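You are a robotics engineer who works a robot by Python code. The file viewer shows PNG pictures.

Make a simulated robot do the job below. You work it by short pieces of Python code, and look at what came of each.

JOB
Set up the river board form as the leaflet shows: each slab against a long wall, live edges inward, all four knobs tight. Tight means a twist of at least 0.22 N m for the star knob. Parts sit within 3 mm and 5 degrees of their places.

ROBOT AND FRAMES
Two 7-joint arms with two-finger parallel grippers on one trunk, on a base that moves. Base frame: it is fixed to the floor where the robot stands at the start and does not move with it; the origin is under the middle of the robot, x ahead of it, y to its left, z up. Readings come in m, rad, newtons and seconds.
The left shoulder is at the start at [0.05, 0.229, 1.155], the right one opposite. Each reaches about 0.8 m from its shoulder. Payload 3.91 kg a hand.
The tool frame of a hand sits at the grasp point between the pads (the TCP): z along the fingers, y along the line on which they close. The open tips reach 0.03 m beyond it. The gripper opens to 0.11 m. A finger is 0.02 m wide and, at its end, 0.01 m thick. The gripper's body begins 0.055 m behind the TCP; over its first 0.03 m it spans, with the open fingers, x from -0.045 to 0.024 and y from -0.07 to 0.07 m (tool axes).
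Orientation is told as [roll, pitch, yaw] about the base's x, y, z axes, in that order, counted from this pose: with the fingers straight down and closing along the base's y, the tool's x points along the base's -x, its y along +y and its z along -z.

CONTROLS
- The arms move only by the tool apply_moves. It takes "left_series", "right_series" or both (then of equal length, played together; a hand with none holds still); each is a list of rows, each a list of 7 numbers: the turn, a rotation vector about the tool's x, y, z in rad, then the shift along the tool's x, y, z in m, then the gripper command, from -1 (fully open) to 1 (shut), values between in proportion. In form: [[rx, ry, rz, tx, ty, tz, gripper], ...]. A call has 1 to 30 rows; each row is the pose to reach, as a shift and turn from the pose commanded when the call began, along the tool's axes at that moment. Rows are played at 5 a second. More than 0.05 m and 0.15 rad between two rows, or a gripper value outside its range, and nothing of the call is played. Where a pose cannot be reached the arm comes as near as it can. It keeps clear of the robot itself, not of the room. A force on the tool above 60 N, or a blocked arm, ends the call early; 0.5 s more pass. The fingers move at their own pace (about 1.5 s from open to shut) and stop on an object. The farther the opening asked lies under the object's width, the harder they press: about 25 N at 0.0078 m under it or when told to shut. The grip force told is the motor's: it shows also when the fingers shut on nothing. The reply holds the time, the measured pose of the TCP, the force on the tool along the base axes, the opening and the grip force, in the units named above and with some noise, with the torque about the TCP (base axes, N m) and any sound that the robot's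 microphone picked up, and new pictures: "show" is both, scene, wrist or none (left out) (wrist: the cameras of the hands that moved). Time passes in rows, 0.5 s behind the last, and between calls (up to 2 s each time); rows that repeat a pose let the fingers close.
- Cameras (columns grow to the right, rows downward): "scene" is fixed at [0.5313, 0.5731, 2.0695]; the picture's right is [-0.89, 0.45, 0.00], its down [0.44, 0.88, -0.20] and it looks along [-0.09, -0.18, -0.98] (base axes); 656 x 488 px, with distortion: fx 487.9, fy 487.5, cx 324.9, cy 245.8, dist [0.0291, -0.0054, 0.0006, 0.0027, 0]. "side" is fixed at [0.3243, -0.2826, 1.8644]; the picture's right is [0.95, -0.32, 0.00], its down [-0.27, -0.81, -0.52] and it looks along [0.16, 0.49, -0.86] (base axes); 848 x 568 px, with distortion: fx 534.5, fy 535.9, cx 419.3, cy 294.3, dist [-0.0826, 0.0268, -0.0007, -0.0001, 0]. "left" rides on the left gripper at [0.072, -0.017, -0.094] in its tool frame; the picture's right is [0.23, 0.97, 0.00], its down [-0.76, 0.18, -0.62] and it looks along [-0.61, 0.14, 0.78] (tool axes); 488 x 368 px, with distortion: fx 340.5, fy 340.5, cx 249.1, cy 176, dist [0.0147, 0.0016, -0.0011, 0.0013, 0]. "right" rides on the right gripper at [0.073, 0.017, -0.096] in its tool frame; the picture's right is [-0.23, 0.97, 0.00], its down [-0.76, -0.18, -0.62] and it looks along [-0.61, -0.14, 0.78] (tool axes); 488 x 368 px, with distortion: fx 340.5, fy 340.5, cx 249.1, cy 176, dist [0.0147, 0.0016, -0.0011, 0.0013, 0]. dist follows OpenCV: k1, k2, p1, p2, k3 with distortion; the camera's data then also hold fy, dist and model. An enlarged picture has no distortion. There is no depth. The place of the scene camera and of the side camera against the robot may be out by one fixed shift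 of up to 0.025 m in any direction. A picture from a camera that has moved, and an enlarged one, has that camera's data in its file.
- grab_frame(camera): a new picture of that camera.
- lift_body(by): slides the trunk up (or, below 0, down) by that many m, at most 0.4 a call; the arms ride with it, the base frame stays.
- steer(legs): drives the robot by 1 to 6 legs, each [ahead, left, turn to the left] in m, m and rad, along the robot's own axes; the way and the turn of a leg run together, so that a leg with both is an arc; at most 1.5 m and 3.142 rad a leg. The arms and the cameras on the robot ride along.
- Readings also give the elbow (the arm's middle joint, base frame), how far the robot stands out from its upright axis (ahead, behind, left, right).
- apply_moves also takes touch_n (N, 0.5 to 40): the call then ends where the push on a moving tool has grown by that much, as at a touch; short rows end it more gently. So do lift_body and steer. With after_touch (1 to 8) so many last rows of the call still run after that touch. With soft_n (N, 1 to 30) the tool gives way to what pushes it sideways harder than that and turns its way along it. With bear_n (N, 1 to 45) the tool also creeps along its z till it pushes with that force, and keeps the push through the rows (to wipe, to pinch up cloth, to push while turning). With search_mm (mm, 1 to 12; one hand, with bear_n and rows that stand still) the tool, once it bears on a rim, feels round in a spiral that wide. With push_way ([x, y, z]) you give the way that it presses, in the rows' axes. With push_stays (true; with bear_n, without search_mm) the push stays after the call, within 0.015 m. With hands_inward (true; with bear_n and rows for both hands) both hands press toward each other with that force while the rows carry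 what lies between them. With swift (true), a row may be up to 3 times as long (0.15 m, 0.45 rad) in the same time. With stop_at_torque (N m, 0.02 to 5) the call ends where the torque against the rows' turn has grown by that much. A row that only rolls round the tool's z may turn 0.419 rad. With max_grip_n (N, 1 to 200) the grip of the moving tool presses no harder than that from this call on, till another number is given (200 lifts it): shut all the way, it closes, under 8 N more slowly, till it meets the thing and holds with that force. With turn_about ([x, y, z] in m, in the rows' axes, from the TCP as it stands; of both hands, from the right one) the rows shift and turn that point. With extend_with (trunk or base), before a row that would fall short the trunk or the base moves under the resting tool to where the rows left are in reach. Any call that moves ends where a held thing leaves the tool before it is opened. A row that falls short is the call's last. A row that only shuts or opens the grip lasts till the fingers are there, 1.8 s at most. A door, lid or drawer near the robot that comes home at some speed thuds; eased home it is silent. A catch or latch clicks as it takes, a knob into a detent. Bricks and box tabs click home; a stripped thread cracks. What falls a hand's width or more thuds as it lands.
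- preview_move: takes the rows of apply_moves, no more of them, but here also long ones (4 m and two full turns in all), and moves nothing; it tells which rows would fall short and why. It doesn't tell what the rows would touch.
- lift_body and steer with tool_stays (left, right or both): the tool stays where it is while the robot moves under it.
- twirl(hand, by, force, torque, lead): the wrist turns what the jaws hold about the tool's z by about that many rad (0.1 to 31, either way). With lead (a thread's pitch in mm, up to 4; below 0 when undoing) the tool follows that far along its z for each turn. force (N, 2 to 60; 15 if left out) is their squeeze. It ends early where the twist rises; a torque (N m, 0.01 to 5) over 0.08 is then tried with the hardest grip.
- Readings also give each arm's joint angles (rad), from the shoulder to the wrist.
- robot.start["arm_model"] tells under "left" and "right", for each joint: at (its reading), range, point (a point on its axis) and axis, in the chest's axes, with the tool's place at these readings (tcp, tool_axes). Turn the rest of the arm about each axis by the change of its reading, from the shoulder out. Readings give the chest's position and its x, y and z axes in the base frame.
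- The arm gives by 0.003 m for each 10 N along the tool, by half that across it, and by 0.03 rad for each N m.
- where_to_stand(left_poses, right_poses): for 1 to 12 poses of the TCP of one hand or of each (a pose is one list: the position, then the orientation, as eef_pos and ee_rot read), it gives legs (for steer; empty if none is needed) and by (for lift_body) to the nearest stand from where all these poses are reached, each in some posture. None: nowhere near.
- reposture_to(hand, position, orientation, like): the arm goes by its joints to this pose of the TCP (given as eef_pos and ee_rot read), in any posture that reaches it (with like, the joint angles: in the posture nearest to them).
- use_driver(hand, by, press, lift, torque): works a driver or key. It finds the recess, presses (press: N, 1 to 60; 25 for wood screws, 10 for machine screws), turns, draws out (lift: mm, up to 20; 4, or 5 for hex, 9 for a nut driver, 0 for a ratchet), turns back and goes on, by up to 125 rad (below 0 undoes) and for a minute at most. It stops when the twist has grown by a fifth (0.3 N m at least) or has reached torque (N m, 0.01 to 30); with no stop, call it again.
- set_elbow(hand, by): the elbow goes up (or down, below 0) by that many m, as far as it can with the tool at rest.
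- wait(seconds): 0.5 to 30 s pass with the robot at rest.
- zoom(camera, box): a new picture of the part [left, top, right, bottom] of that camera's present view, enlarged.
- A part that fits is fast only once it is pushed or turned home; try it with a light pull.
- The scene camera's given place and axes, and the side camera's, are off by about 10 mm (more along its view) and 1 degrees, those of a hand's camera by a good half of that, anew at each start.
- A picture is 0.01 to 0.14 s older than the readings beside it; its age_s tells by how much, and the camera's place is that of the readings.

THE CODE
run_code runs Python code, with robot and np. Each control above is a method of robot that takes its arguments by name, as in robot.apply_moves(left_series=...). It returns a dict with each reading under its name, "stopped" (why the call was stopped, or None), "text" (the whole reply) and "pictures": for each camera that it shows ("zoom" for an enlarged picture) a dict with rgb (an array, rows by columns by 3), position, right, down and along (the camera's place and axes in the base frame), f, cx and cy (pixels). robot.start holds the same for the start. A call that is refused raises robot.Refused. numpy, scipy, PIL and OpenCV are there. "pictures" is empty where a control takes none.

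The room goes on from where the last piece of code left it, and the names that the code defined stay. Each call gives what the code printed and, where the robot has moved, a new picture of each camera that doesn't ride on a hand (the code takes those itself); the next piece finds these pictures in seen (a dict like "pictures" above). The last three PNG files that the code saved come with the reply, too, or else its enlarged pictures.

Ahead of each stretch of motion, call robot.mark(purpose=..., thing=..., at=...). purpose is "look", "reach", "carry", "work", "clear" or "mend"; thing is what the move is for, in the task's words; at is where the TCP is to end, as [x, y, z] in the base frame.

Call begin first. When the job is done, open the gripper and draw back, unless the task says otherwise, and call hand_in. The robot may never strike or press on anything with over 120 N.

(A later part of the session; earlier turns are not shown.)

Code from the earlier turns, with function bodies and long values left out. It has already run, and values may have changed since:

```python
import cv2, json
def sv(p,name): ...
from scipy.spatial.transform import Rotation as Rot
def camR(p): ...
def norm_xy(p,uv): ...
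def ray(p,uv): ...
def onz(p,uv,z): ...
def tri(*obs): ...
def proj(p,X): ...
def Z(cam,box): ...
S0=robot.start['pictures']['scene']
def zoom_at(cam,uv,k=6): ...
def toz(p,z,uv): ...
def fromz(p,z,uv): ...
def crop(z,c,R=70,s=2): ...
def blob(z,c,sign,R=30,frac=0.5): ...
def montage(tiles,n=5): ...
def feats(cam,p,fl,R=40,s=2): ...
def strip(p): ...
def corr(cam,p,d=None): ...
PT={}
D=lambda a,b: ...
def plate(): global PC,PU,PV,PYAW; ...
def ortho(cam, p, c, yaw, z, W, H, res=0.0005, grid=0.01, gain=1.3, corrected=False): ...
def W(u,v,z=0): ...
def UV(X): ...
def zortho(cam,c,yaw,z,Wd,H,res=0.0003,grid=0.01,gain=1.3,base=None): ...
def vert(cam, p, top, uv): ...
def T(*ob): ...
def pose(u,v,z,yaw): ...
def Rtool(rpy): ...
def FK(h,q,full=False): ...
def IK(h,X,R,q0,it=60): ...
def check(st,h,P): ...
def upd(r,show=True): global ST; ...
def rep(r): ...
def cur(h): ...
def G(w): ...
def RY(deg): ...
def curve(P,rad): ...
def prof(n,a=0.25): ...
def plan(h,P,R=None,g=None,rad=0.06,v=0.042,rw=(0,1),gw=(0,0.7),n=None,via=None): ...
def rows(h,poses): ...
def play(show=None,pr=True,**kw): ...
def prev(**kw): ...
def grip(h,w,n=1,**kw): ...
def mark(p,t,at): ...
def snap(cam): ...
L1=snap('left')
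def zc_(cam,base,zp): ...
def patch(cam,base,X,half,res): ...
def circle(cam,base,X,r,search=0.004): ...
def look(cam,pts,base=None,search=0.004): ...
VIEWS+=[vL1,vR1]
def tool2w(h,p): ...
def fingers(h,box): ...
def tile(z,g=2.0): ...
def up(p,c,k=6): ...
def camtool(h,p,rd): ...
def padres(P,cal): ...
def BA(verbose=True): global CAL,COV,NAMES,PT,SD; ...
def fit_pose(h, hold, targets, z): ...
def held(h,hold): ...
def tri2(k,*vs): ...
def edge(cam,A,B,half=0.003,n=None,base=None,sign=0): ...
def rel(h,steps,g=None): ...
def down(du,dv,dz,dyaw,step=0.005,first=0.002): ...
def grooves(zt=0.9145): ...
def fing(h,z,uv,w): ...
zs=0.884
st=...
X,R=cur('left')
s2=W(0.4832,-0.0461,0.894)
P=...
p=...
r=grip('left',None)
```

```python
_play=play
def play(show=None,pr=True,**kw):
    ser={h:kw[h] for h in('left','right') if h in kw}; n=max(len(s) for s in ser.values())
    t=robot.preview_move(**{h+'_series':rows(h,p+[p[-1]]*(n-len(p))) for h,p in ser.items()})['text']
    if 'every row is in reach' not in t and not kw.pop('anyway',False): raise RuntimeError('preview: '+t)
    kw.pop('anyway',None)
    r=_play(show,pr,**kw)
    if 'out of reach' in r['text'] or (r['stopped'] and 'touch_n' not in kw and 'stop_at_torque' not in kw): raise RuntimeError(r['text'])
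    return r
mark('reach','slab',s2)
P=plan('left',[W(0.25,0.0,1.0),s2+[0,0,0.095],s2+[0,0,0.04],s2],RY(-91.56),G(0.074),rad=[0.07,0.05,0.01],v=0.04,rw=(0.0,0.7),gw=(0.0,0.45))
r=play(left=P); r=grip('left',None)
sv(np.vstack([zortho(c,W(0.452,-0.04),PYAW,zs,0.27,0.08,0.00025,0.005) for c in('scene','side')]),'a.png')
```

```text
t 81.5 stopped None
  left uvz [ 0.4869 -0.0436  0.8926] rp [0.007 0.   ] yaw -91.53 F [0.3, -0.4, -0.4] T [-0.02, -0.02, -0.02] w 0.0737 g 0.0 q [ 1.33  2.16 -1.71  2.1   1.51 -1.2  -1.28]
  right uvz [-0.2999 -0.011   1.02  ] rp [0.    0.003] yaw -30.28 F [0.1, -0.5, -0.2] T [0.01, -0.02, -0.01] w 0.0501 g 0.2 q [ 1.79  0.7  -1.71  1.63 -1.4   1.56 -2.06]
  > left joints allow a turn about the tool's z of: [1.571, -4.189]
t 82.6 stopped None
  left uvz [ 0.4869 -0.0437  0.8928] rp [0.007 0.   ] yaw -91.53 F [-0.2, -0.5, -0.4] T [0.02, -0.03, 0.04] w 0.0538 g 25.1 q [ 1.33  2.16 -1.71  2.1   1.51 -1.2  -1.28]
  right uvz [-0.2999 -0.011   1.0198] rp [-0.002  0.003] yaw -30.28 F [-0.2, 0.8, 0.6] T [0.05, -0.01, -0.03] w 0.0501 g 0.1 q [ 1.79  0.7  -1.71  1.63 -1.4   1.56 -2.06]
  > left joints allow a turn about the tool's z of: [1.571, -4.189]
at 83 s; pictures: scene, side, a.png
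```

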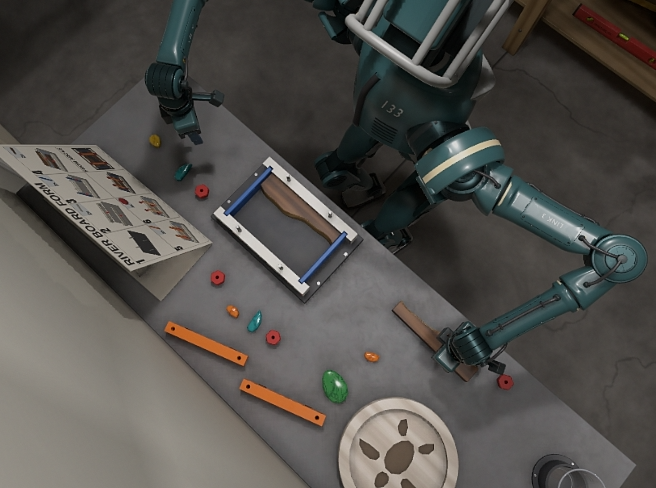

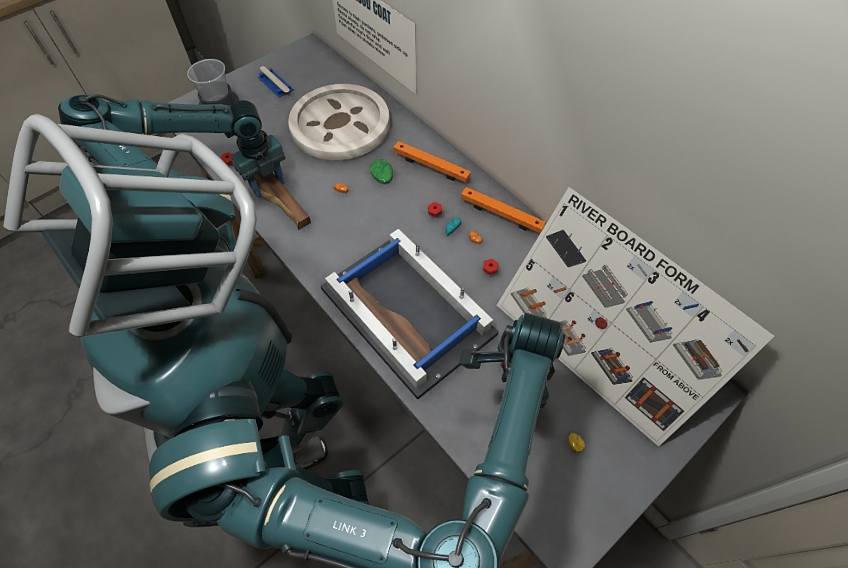

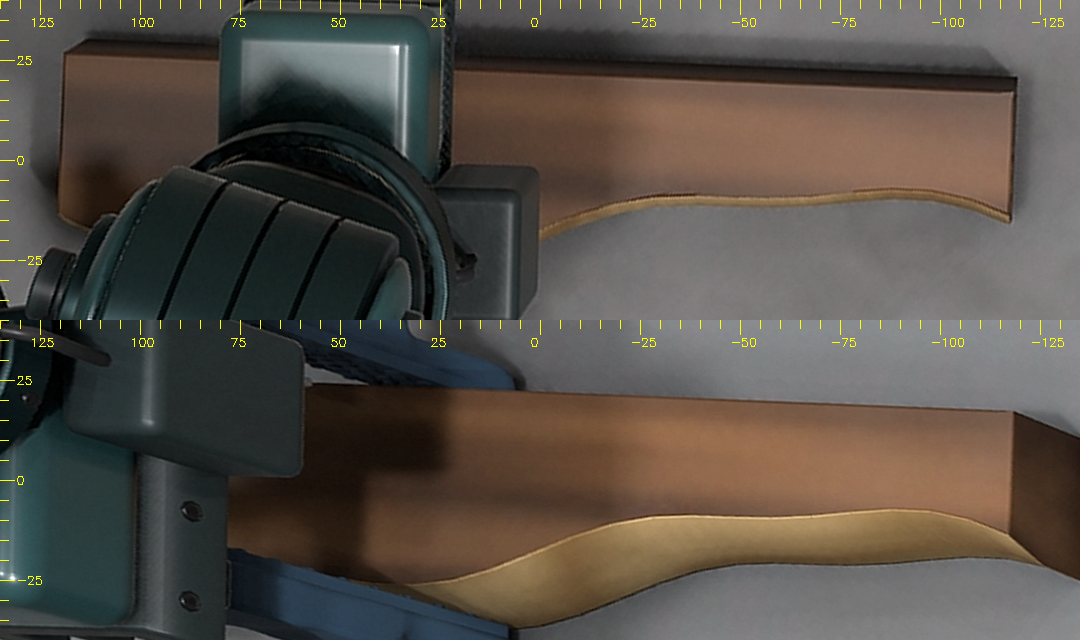

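```python
X,R=cur('left')
HS={'a':R.T@(W(0.3338,-0.0228,zs)-X),'b':R.T@(W(0.5709,-0.0134,zs)-X)}; print(HS)
Xt,Rt=fit_pose('left',HS,(W(-0.1183,0.0552),W(0.1189,0.0537)),0.953); Rt=Rot.from_rotvec(0.005*PV).as_matrix()@Rt; print(UV(Xt),np.degrees(np.arctan2(-Rt[1,0],-Rt[0,0])-PYAW))
mark('carry','slab',[Xt[0],Xt[1],0.91])
P=plan('left',[X+[0,0,0.09],W(0.29,0.022,0.995),Xt+[0,0,0.035],Xt],Rt,rad=[0.06,0.1,0.03],v=0.04)
r=play(left=P)
H=held('left',HS); print({k:UV(v) for k,v in H.items()}); zt=H['a'][2]
sv(np.vstack([zortho(c,W(0,0.03),PYAW,zt,0.28,0.09,0.00025,0.005) for c in('scene','side')]),'a.png')
```

```text
{'a': array([-0.1525,  0.025 ,  0.009 ]), 'b': array([0.0848, 0.028 , 0.009 ])}
[0.0336 0.0273 0.953 ] -88.90035169618116
t 86.5 stopped None
  left uvz [0.0324 0.0301 0.9549] rp [0. 0.] yaw -88.67 F [0.4, 0.1, -1.3] T [0.07, 0.06, 0.02] w 0.0538 g 25.1 q [ 1.35  0.69 -1.36  1.97  1.44 -1.7   0.07]
  right uvz [-0.2999 -0.0109  1.0197] rp [-0.002  0.003] yaw -30.28 F [0.4, -0.2, 0.4] T [0.02, -0.04, 0.01] w 0.0501 g 0.1 q [ 1.78  0.7  -1.72  1.63 -1.41  1.55 -2.06]
  > left joints allow a turn about the tool's z of: [2.967, -2.967]
{'a': array([-0.1194,  0.0586,  0.9459]), 'b': array([0.1178, 0.0561, 0.9459])}
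at 86 s; pictures: scene, side, a.png
```

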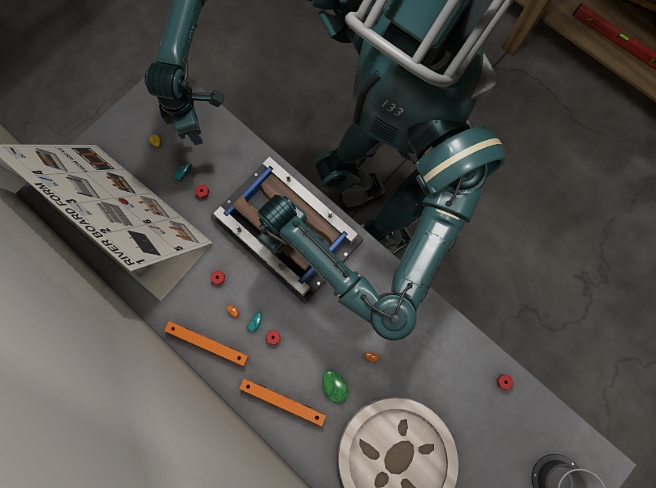

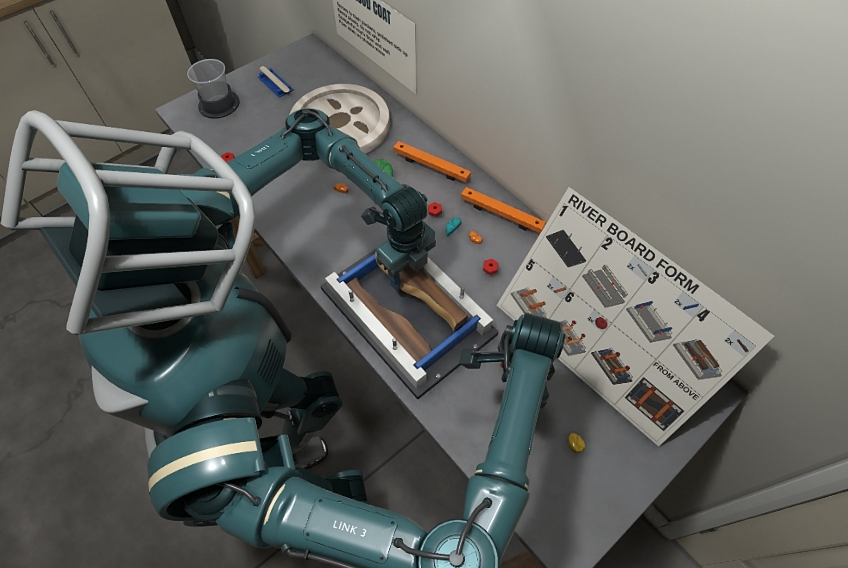

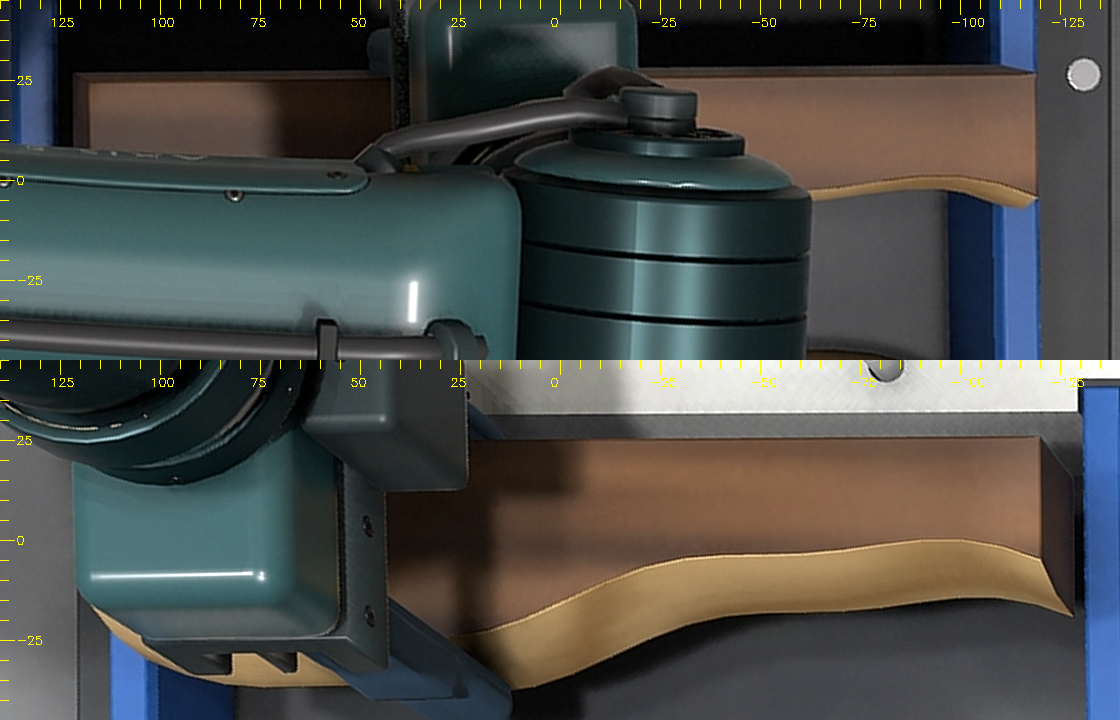

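```python
r=play(left=rel('left',down(0.0012,-0.002,-0.049,-0.1,step=0.0045,first=0.001)),touch_n=6)
sv(np.vstack([zortho(c,W(0,0.03),PYAW,0.9,0.28,0.11,0.00025,0.005) for c in('scene','side')]),'a.png')
```

```text
t 89.6 stopped stopped in row 12 (left hand): the force on the tool changed by as much as was asked; the commanded pose now lies on the row's line, as far along as the tool got
  left uvz [0.0339 0.0248 0.9107] rp [0. 0.] yaw -88.67 F [-0.3, 0.8, -1.1] T [-0.09, -0.05, -0.02] w 0.0535 g 25.2 q [ 1.26  0.7  -1.41  1.96  1.34 -1.63  0.06]
  right uvz [-0.2999 -0.0111  1.0198] rp [-0.002  0.003] yaw -30.28 F [0.3, 0.5, -0.9] T [0.0, 0.01, -0.02] w 0.0501 g 0.1 q [ 1.78  0.7  -1.72  1.63 -1.41  1.56 -2.06]
  > left joints allow a turn about the tool's z of: [2.967, -2.967]
  > stopped in row 12 (left hand): the force on the tool changed by as much as was asked; the commanded pose now lies on the row's line, as far along as the tool got
at 90 s; pictures: scene, side, a.png
```

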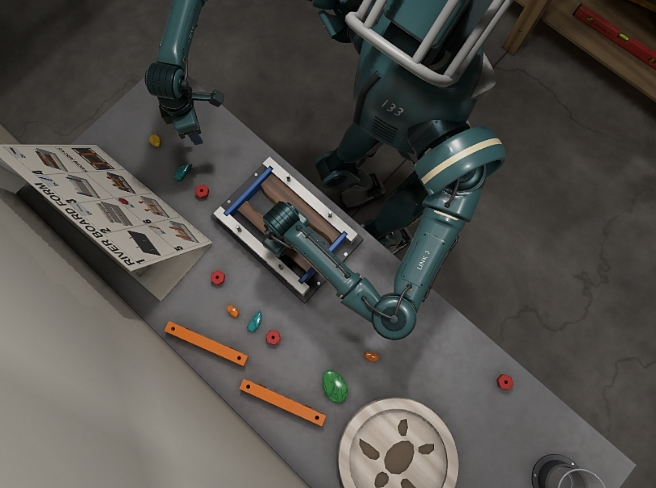

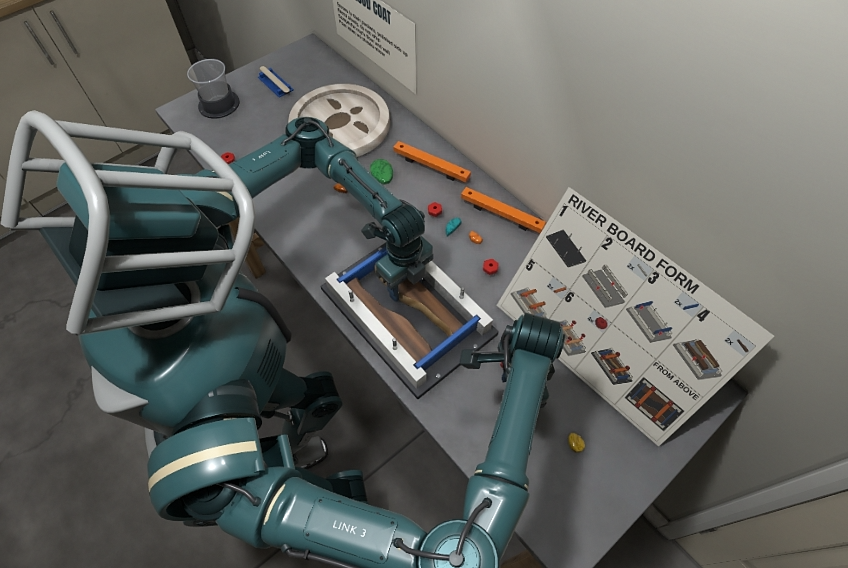

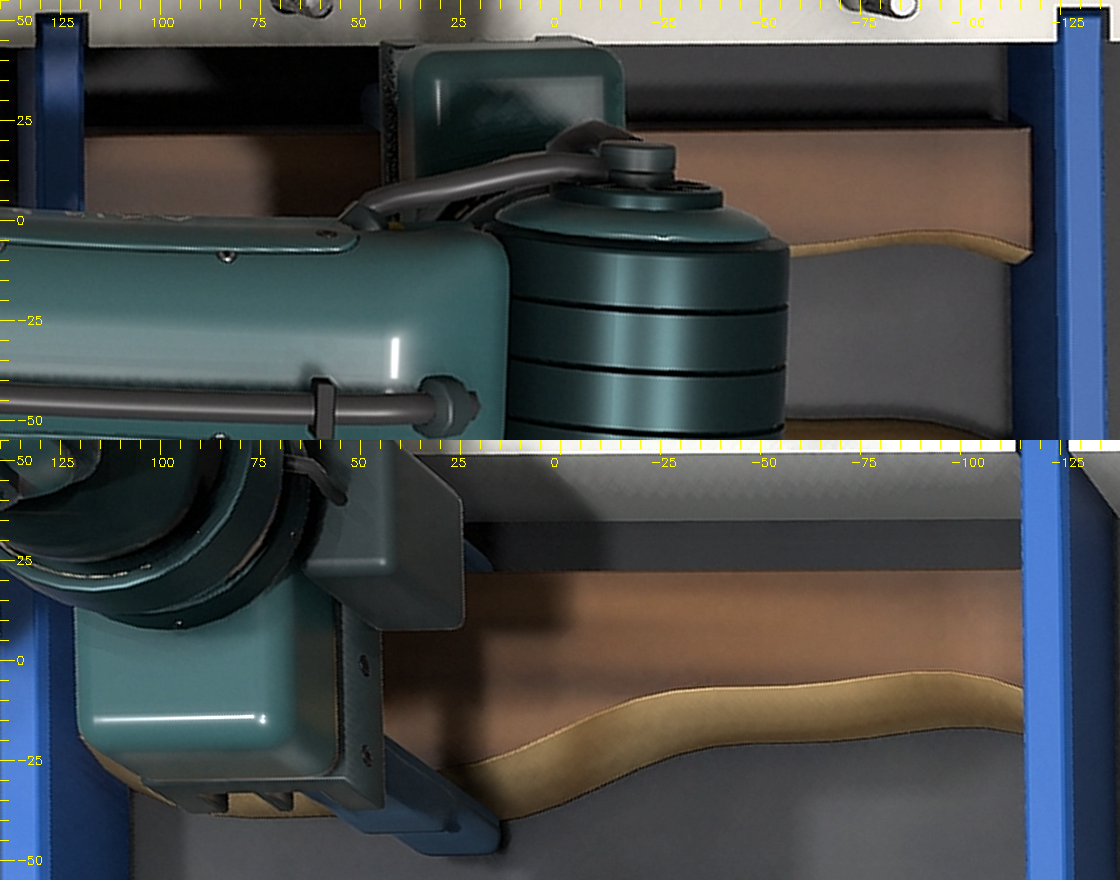

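```python
mark('work','slab',W(0.005,0.08,0.913))
r=grip('left',0.059)
st=[(0,0,0.012,0,0.059),(0,0,0.03,0,0.059),(-0.002,0,0.042,0,0.063),(-0.008,0.004,0.046,-0.2,0.079),(-0.016,0.012,0.047,-0.5,0.095),(-0.023,0.020,0.046,-0.8,0.11),(-0.028,0.025,0.044,-1,0.11),(-0.029,0.026,0.042,-1,0.11)]
r=play(left=rel('left',st))
X,R=cur('left'); p=UV(X); print(p)
if r['left_gripper_width']>0.107:
    dz=0.913-p[2]; dv=0.051-p[1]
    st=[(0,dv,z,0) for z in np.linspace(0,dz,9)[1:]]+[(0,dv+d,dz,0) for d in np.arange(0.004,0.0345,0.00375)]
    r=play(left=rel('left',st),touch_n=6)
sv(np.vstack([zortho(c,W(0,0.045),PYAW,0.9,0.28,0.11,0.00025,0.005) for c in('scene','side')]),'a.png'); sv(snap('left'),'b.png')
```

```text
t 90.1 stopped None
  left uvz [0.0337 0.025  0.9104] rp [ 0.002 -0.001] yaw -88.67 F [-0.2, -0.1, -0.5] T [-0.01, 0.02, -0.03] w 0.0588 g 0.0 q [ 1.26  0.7  -1.41  1.96  1.34 -1.62  0.06]
  right uvz [-0.2999 -0.011   1.0198] rp [-0.002  0.003] yaw -30.28 F [0.7, -0.3, -1.5] T [0.02, -0.01, 0.01] w 0.0501 g 0.2 q [ 1.78  0.7  -1.72  1.63 -1.41  1.55 -2.06]
  > left joints allow a turn about the tool's z of: [2.967, -2.967]
t 92.2 stopped None
  left uvz [0.0052 0.0511 0.9519] rp [-0.003  0.004] yaw -89.99 F [0.5, 0.3, 0.3] T [-0.03, 0.01, -0.04] w 0.1097 g 0.1 q [ 1.34  0.6  -1.35  1.82  1.41 -1.7  -0.01]
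  right uvz [-0.2999 -0.011   1.0198] rp [-0.002  0.003] yaw -30.28 F [0.0, 0.5, 0.3] T [0.02, -0.02, -0.01] w 0.0501 g 0.1 q [ 1.78  0.7  -1.72  1.63 -1.41  1.55 -2.06]
  > left joints allow a turn about the tool's z of: [2.967, -2.967]
[0.0052 0.0511 0.9519]
t 96.3 stopped stopped in row 17 (left hand): the force on the tool changed by as much as was asked; the commanded pose now lies on the row's line, as far along as the tool got
  left uvz [0.0041 0.0802 0.9133] rp [-0.004  0.003] yaw -89.93 F [-0.8, -0.9, 0.8] T [-0.01, 0.07, 0.03] w 0.1096 g 0.5 q [ 1.29  0.58 -1.38  1.69  1.35 -1.63 -0.12]
  right uvz [-0.3    -0.0111  1.0199] rp [-0.002  0.003] yaw -30.28 F [0.3, -0.2, 0.2] T [0.0, 0.0, 0.01] w 0.0501 g 0.0 q [ 1.78  0.7  -1.72  1.63 -1.41  1.55 -2.06]
  > left joints allow a turn about the tool's z of: [2.793, -3.316]
  > stopped in row 17 (left hand): the force on the tool changed by as much as was asked; the commanded pose now lies on the row's line, as far along as the tool got
at 96 s; pictures: scene, side, a.png, b.png
```

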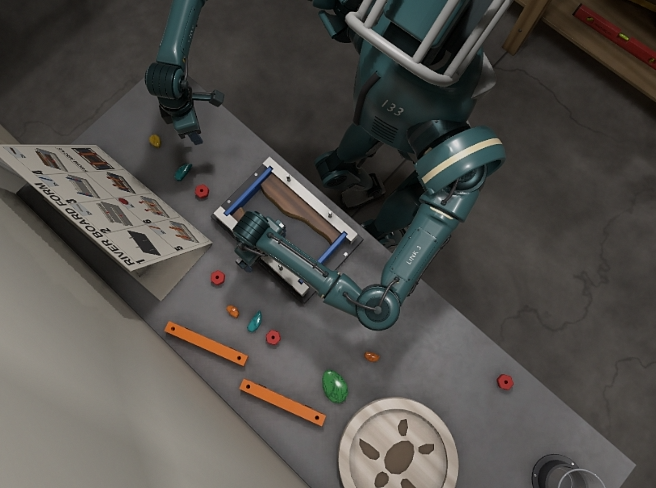

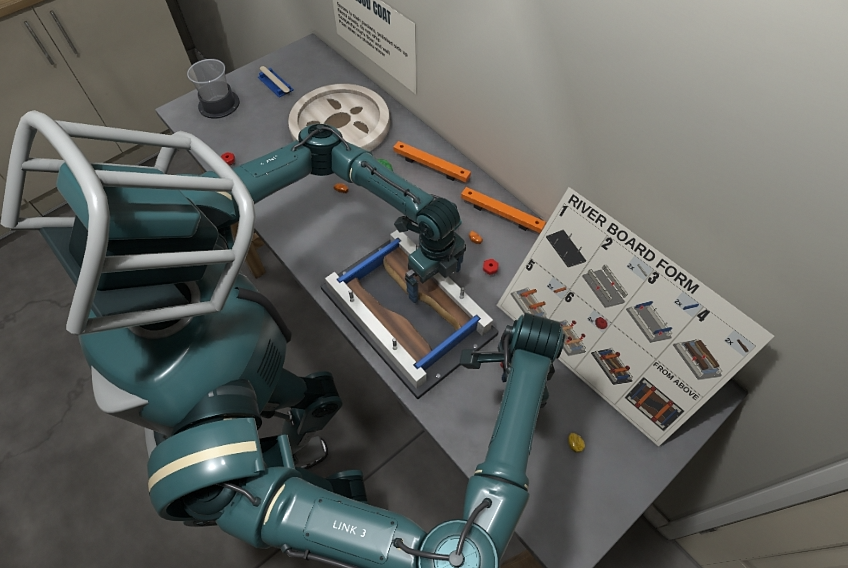

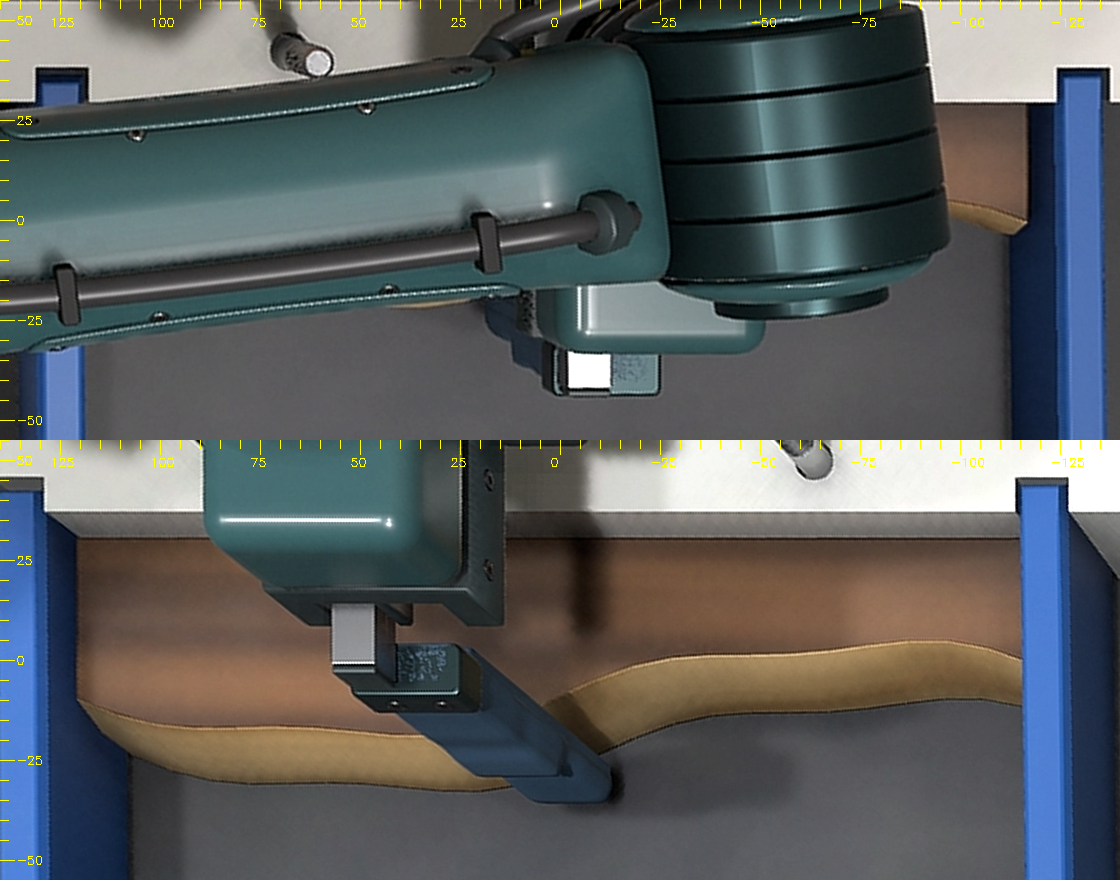

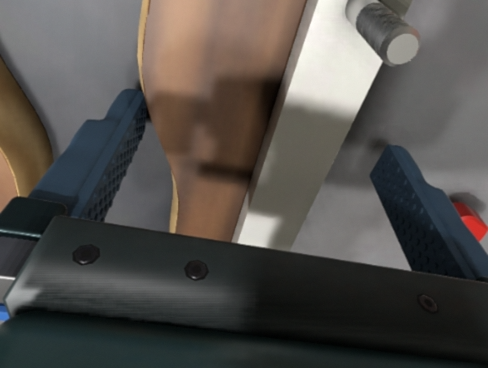

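```python
za2=zoom_at('side',(400,110),4); sv(za2,'a.png')
sv(cv2.resize(L1['rgb'][120:300,200:488],None,fx=3.4,fy=3.4,interpolation=cv2.INTER_CUBIC),'b.png')
X,R=cur('left')
sv(np.hstack([zortho(c,X,PYAW,X[2]+0.085,0.16,0.2,0.0003,0.01) for c in('scene','side')]),'c.png')
```

```text
at 96 s; pictures: a.png, b.png, c.png
```

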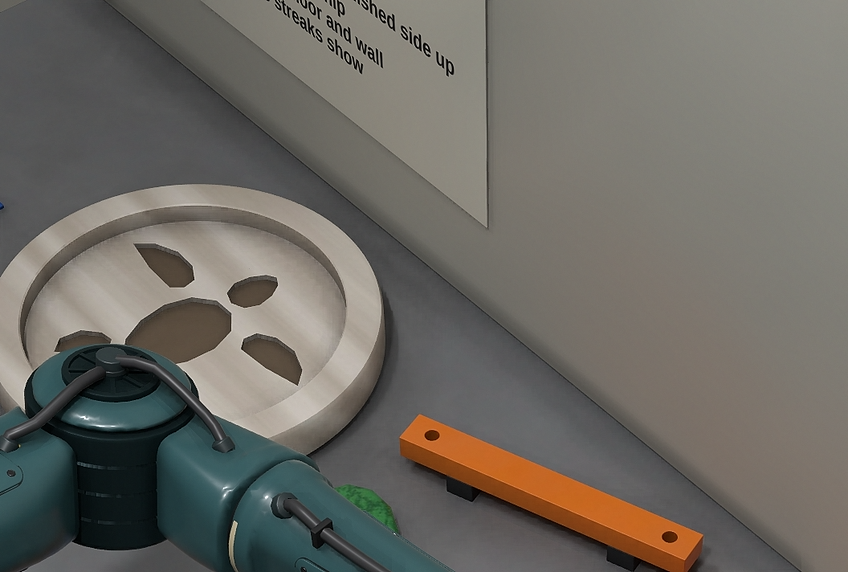

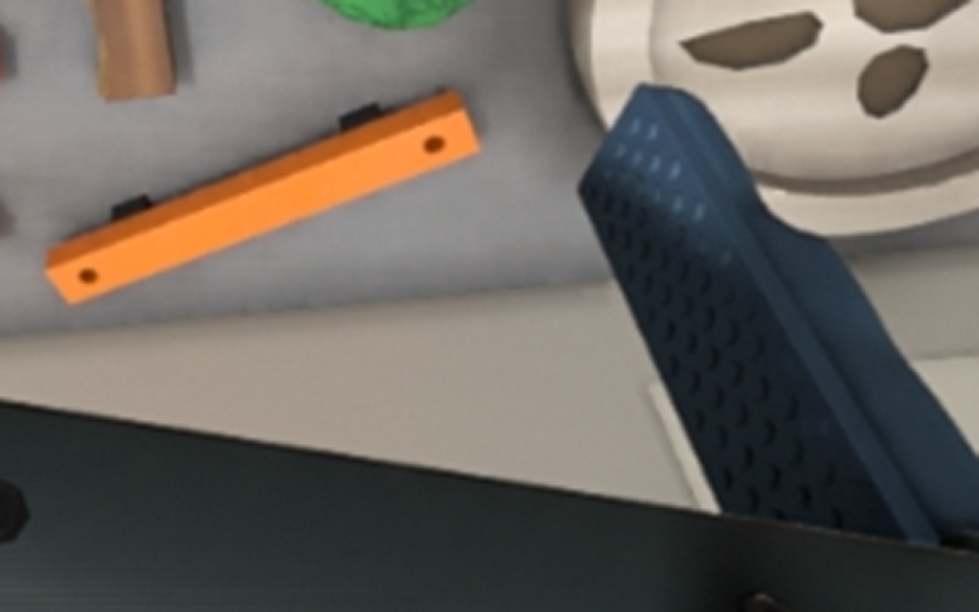

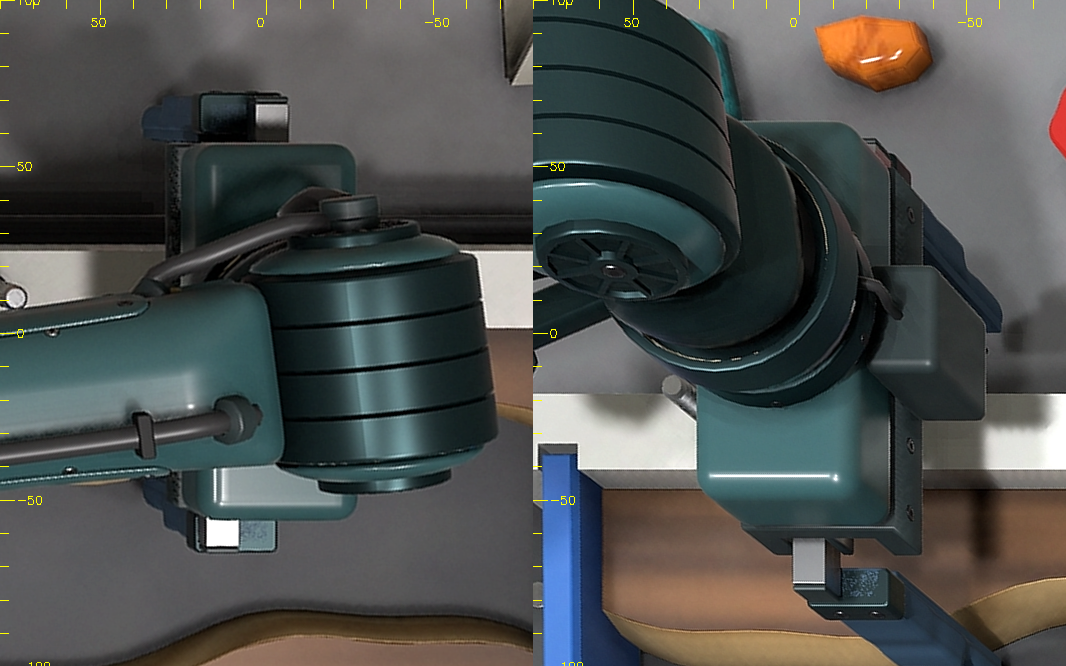

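```python
X,e=T(('side',za2,(487,227)),('left',L1,(200+649/3.4,120+383/3.4))); print(UV(X),e)
for uv in[(300,151),(600,408),(790,562)]: print(UV(onz(corr('side',za2),uv,0.8592)))
for uv in[(150,316),(300,475)]: print(UV(onz(corr('scene',S0),uv,0.8592)))
```

```text
[0.4633 0.4108 0.9265] [0.0, 0.0]
[0.6827 0.4128 0.8592]
[0.3382 0.4053 0.8592]
[0.1554 0.4064 0.8592]
[-0.0972  0.3893  0.8592]
[0.424  0.4035 0.8592]
at 96 s; pictures: none, as the robot has not moved
```

```python
X,R=cur('left'); o1=(PT['o1a']+PT['o1b'])/2; ax1=(PT['o1b']-PT['o1a']); ax1/=np.linalg.norm(ax1); y1=np.degrees(np.arctan2(ax1[1],ax1[0])-PYAW)-180; print(y1)
b1=o1+0.01*ax1; b1[2]=0.899
mark('reach','clamp bar',b1)
P=plan('left',[X-0.005*PV+[0,0,0.002],X-0.006*PV+[0,0,0.085],W(0.08,0.24,1.0)],RY(y1),G(0.046),rad=[0.004,0.035],v=0.035,rw=(0.4,1),gw=(0.45,0.95))
for p,Rr,g in P: print(UV(p),g)
r=play(left=P)
r=upd(robot.steer(legs=[[0.06,0,0]])); print(r['robot x, y, heading'],r['chest position'])
L3=snap('left'); sv(L3,'a.png')
```

```text
-70.55065143812287
[0.0041 0.0751 0.9226] -1.0
[0.0041 0.0747 0.9526] -1.0
[0.0066 0.0797 0.9862] -1.0
[0.0194 0.1076 0.9986] -1.0
[0.0338 0.139  0.999 ] -0.7543434343434343
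[0.0482 0.1705 0.9993] -0.49575757575757584
[0.0626 0.202  0.9996] -0.23717171717171703
[0.0751 0.2292 0.9999] 0.02141414141414133
[0.08 0.24 1.  ] 0.16363636363636358
t 98.6 stopped None
  left uvz [0.0791 0.2411 0.9987] rp [ 0.002 -0.001] yaw -70.79 F [0.9, 0.0, 0.4] T [0.02, 0.02, 0.01] w 0.0463 g 0.0 q [ 1.48  0.57 -1.3   1.09  1.4  -1.73 -0.37]
  right uvz [-0.3    -0.011   1.0197] rp [-0.002  0.003] yaw -30.28 F [0.1, 0.1, 0.4] T [-0.03, 0.0, 0.01] w 0.0501 g 0.2 q [ 1.78  0.7  -1.72  1.63 -1.41  1.55 -2.06]
  > left joints allow a turn about the tool's z of: [2.618, -3.316]
t 99.8 stopped None
  left uvz [0.0582 0.2974 0.9987] rp [0.004 0.001] yaw -70.79 F [0.6, 0.3, -0.8] T [0.02, 0.0, -0.02] w 0.0463 g 0.0 q [ 1.48  0.57 -1.3   1.09  1.4  -1.73 -0.37]
  right uvz [-0.3203  0.0439  1.0191] rp [-0.002  0.003] yaw -30.28 F [0.5, -0.1, 0.2] T [-0.06, 0.01, 0.02] w 0.0501 g 0.0 q [ 1.78  0.7  -1.72  1.63 -1.41  1.55 -2.06]
[0.1506, 0.1364, -0.0] [0.1491, 0.136, 1.1638]
at 100 s; pictures: scene, side, a.png
```

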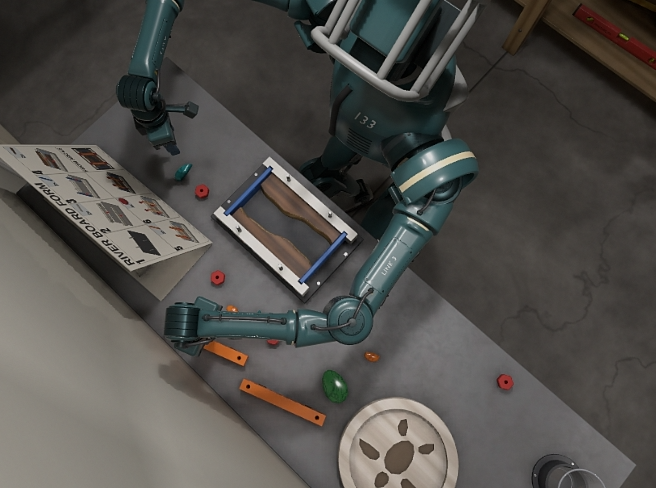

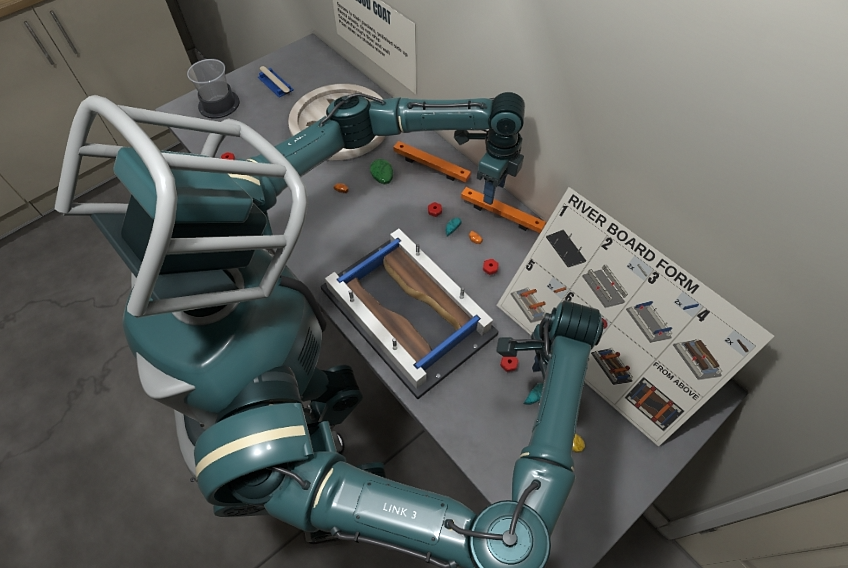

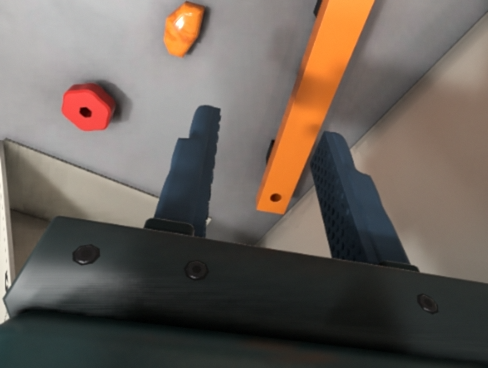

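```python
v,t,o=look('left',['o1a','kB'],L3); sv(montage(t,5),'b.png'); VIEWS.append(v)
sv(np.vstack([zortho(c,W(0,0),PYAW,0.9,0.32,0.22,0.0003,0.01) for c in('scene','side')]),'a.png')
sv(zoom_at('side',(510,362),6),'c.png')
```

```text
left o1a uv mm [-24.4 366.1] d [ 0.7 -1.3] r 4.8 e 0.03
left kB uv mm [-36.6 207. ] d [ 0.8 -1.3] r 4.3 e 0.15
at 100 s; pictures: b.png, a.png, c.png
```

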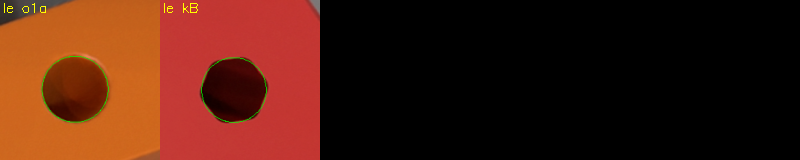

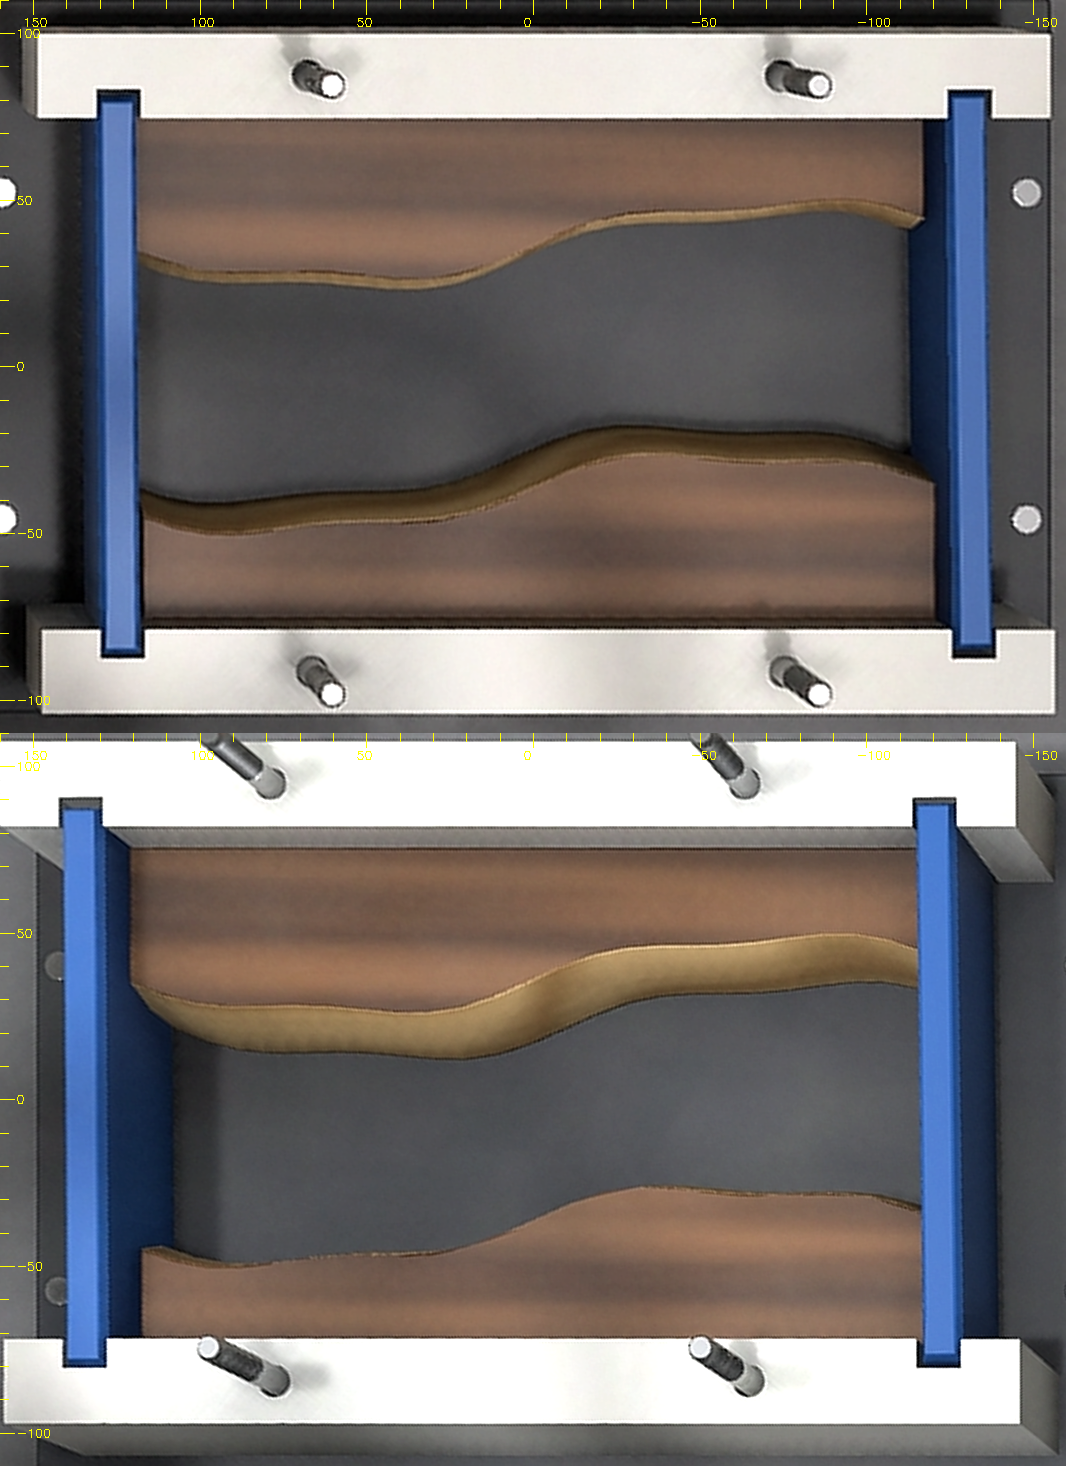

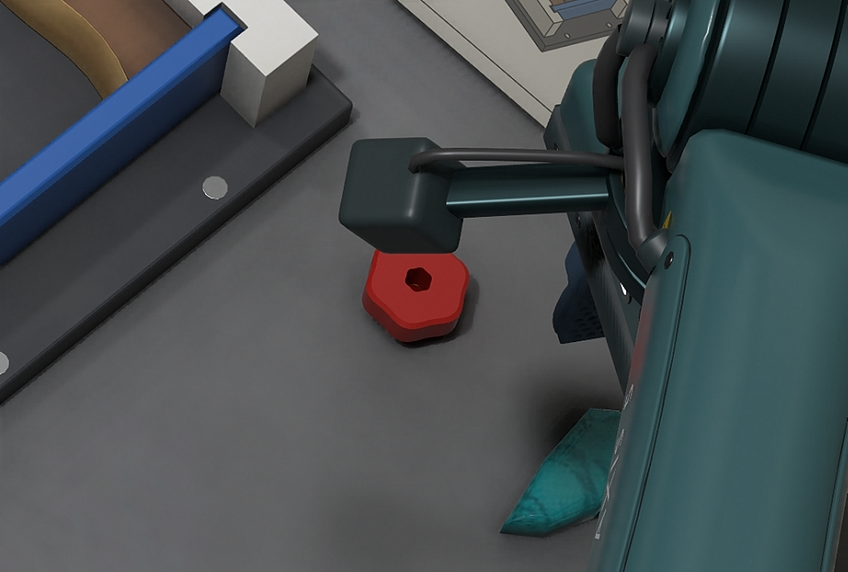

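```python
BA()
o1=(PT['o1a']+PT['o1b'])/2; ax1=(PT['o1b']-PT['o1a']); ax1/=np.linalg.norm(ax1); y1=np.degrees(np.arctan2(ax1[1],ax1[0])-PYAW)-180
b1=o1+0.01*ax1; b1[2]=PT['o1a'][2]+0.0095; print(UV(b1),y1)
mark('reach','clamp bar',b1)
P=plan('left',[b1+[0,0,0.05]-0.002*PV,b1],RY(y1),G(0.042),rad=0.03,v=0.022,rw=(0,0.6))
r=play(left=P); r=grip('left',None)
vs,t2,o=look('scene',['o1a','o1b']); vd,t3,o=look('side',['o1a','o1b']); sv(montage(t2+t3,5),'b.png'); sv(snap('left'),'a.png')
```

```text
0 scene rms px 0.02 {} 
1 side rms px 0.03 {} 
2 left rms px 0.05 {} [ 0.  -0.2  0.3  0.5  0.8  1. ]
3 right rms px 0.05 {} [ 0.  -0.  -0.4 -0.  -0.   0.6]
4 left rms px 0.02 {} [-0.3  0.1 -0.3 -0.  -1.2 -0.5]
5 right rms px 0.05 {} [ 0.2 -0.6 -0.1  0.4 -0.2 -0. ]
6 right rms px 0.02 {} [ 0.3 -0.1 -0.   0.1  0.2 -0. ]
7 left rms px 0.02 {} [-0.3 -0.1 -0.   0.1 -0.3  0. ]
8 left rms px 0.03 {} [ 0.3  0.6  0.3 -0.7  0.5 -0.4]
cost 23.655013093826753 shift [ 0.0017 -0.0142 -0.001 ]
scene [-0.0069 -0.014  -0.0012  0.0182 -0.0052 -0.0045] sd [0.0017 0.0015 0.0012 0.0012 0.0014 0.0007]
side [ 0.0093  0.0141 -0.0028 -0.0056  0.0044  0.0088] sd [0.0009 0.0013 0.0011 0.0011 0.0008 0.0007]
left [-0.0085 -0.0025 -0.0146  0.001   0.005  -0.0051] sd [0.0003 0.0005 0.0008 0.0015 0.0013 0.0011]
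right [ 0.0021  0.0004 -0.001   0.0093  0.005   0.0007] sd [0.0003 0.0005 0.0009 0.0017 0.0015 0.0011]
PC [0.4841 0.2319 0.9491] yaw 21.052 sd [0.0003 0.0003 0.001 ] stud [0.07   0.0874 0.949 ] pad [0.0097 0.0008 0.0301]
[0.0667 0.3346 0.8991] -70.54870869298625
t 101.6 stopped None
  left uvz [0.0668 0.3345 0.8993] rp [-0.002  0.002] yaw -70.73 F [0.1, -0.6, 0.1] T [0.01, -0.02, 0.04] w 0.0425 g 0.1 q [ 1.35  0.46 -1.31  0.77  1.32 -1.54 -0.57]
  right uvz [-0.3205  0.0439  1.0194] rp [-0.002  0.003] yaw -30.28 F [0.2, 0.1, 0.4] T [0.0, 0.0, 0.0] w 0.0501 g 0.0 q [ 1.78  0.7  -1.72  1.63 -1.41  1.55 -2.06]
  > left joints allow a turn about the tool's z of: [2.443, -3.491]
t 102.4 stopped None
  left uvz [0.0668 0.3335 0.8999] rp [ 0.002 -0.006] yaw -70.73 F [-0.4, -0.3, 0.6] T [-0.03, -0.02, -0.01] w 0.0244 g 25.1 q [ 1.35  0.46 -1.31  0.79  1.32 -1.53 -0.56]
  right uvz [-0.3205  0.0439  1.0194] rp [-0.002  0.003] yaw -30.28 F [0.0, -0.2, 0.0] T [-0.02, -0.04, 0.01] w 0.0501 g 0.1 q [ 1.78  0.7  -1.72  1.63 -1.41  1.55 -2.06]
  > left joints allow a turn about the tool's z of: [2.443, -3.491]
scene o1a uv mm [-26.8 366.5] d [-1.8 -0.5] r 4.8 e 0.07
scene o1b uv mm [138.4 308.7] d [-1.3 -0.1] r 4.6 e 0.18
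side o1a uv mm [-26.7 366.6] d [-1.7 -0.5] r 4.8 e 0.04
side o1b uv mm [138.1 308.3] d [-1.6 -0.6] r 4.8 e 0.03
at 102 s; pictures: scene, side, b.png, a.png
```

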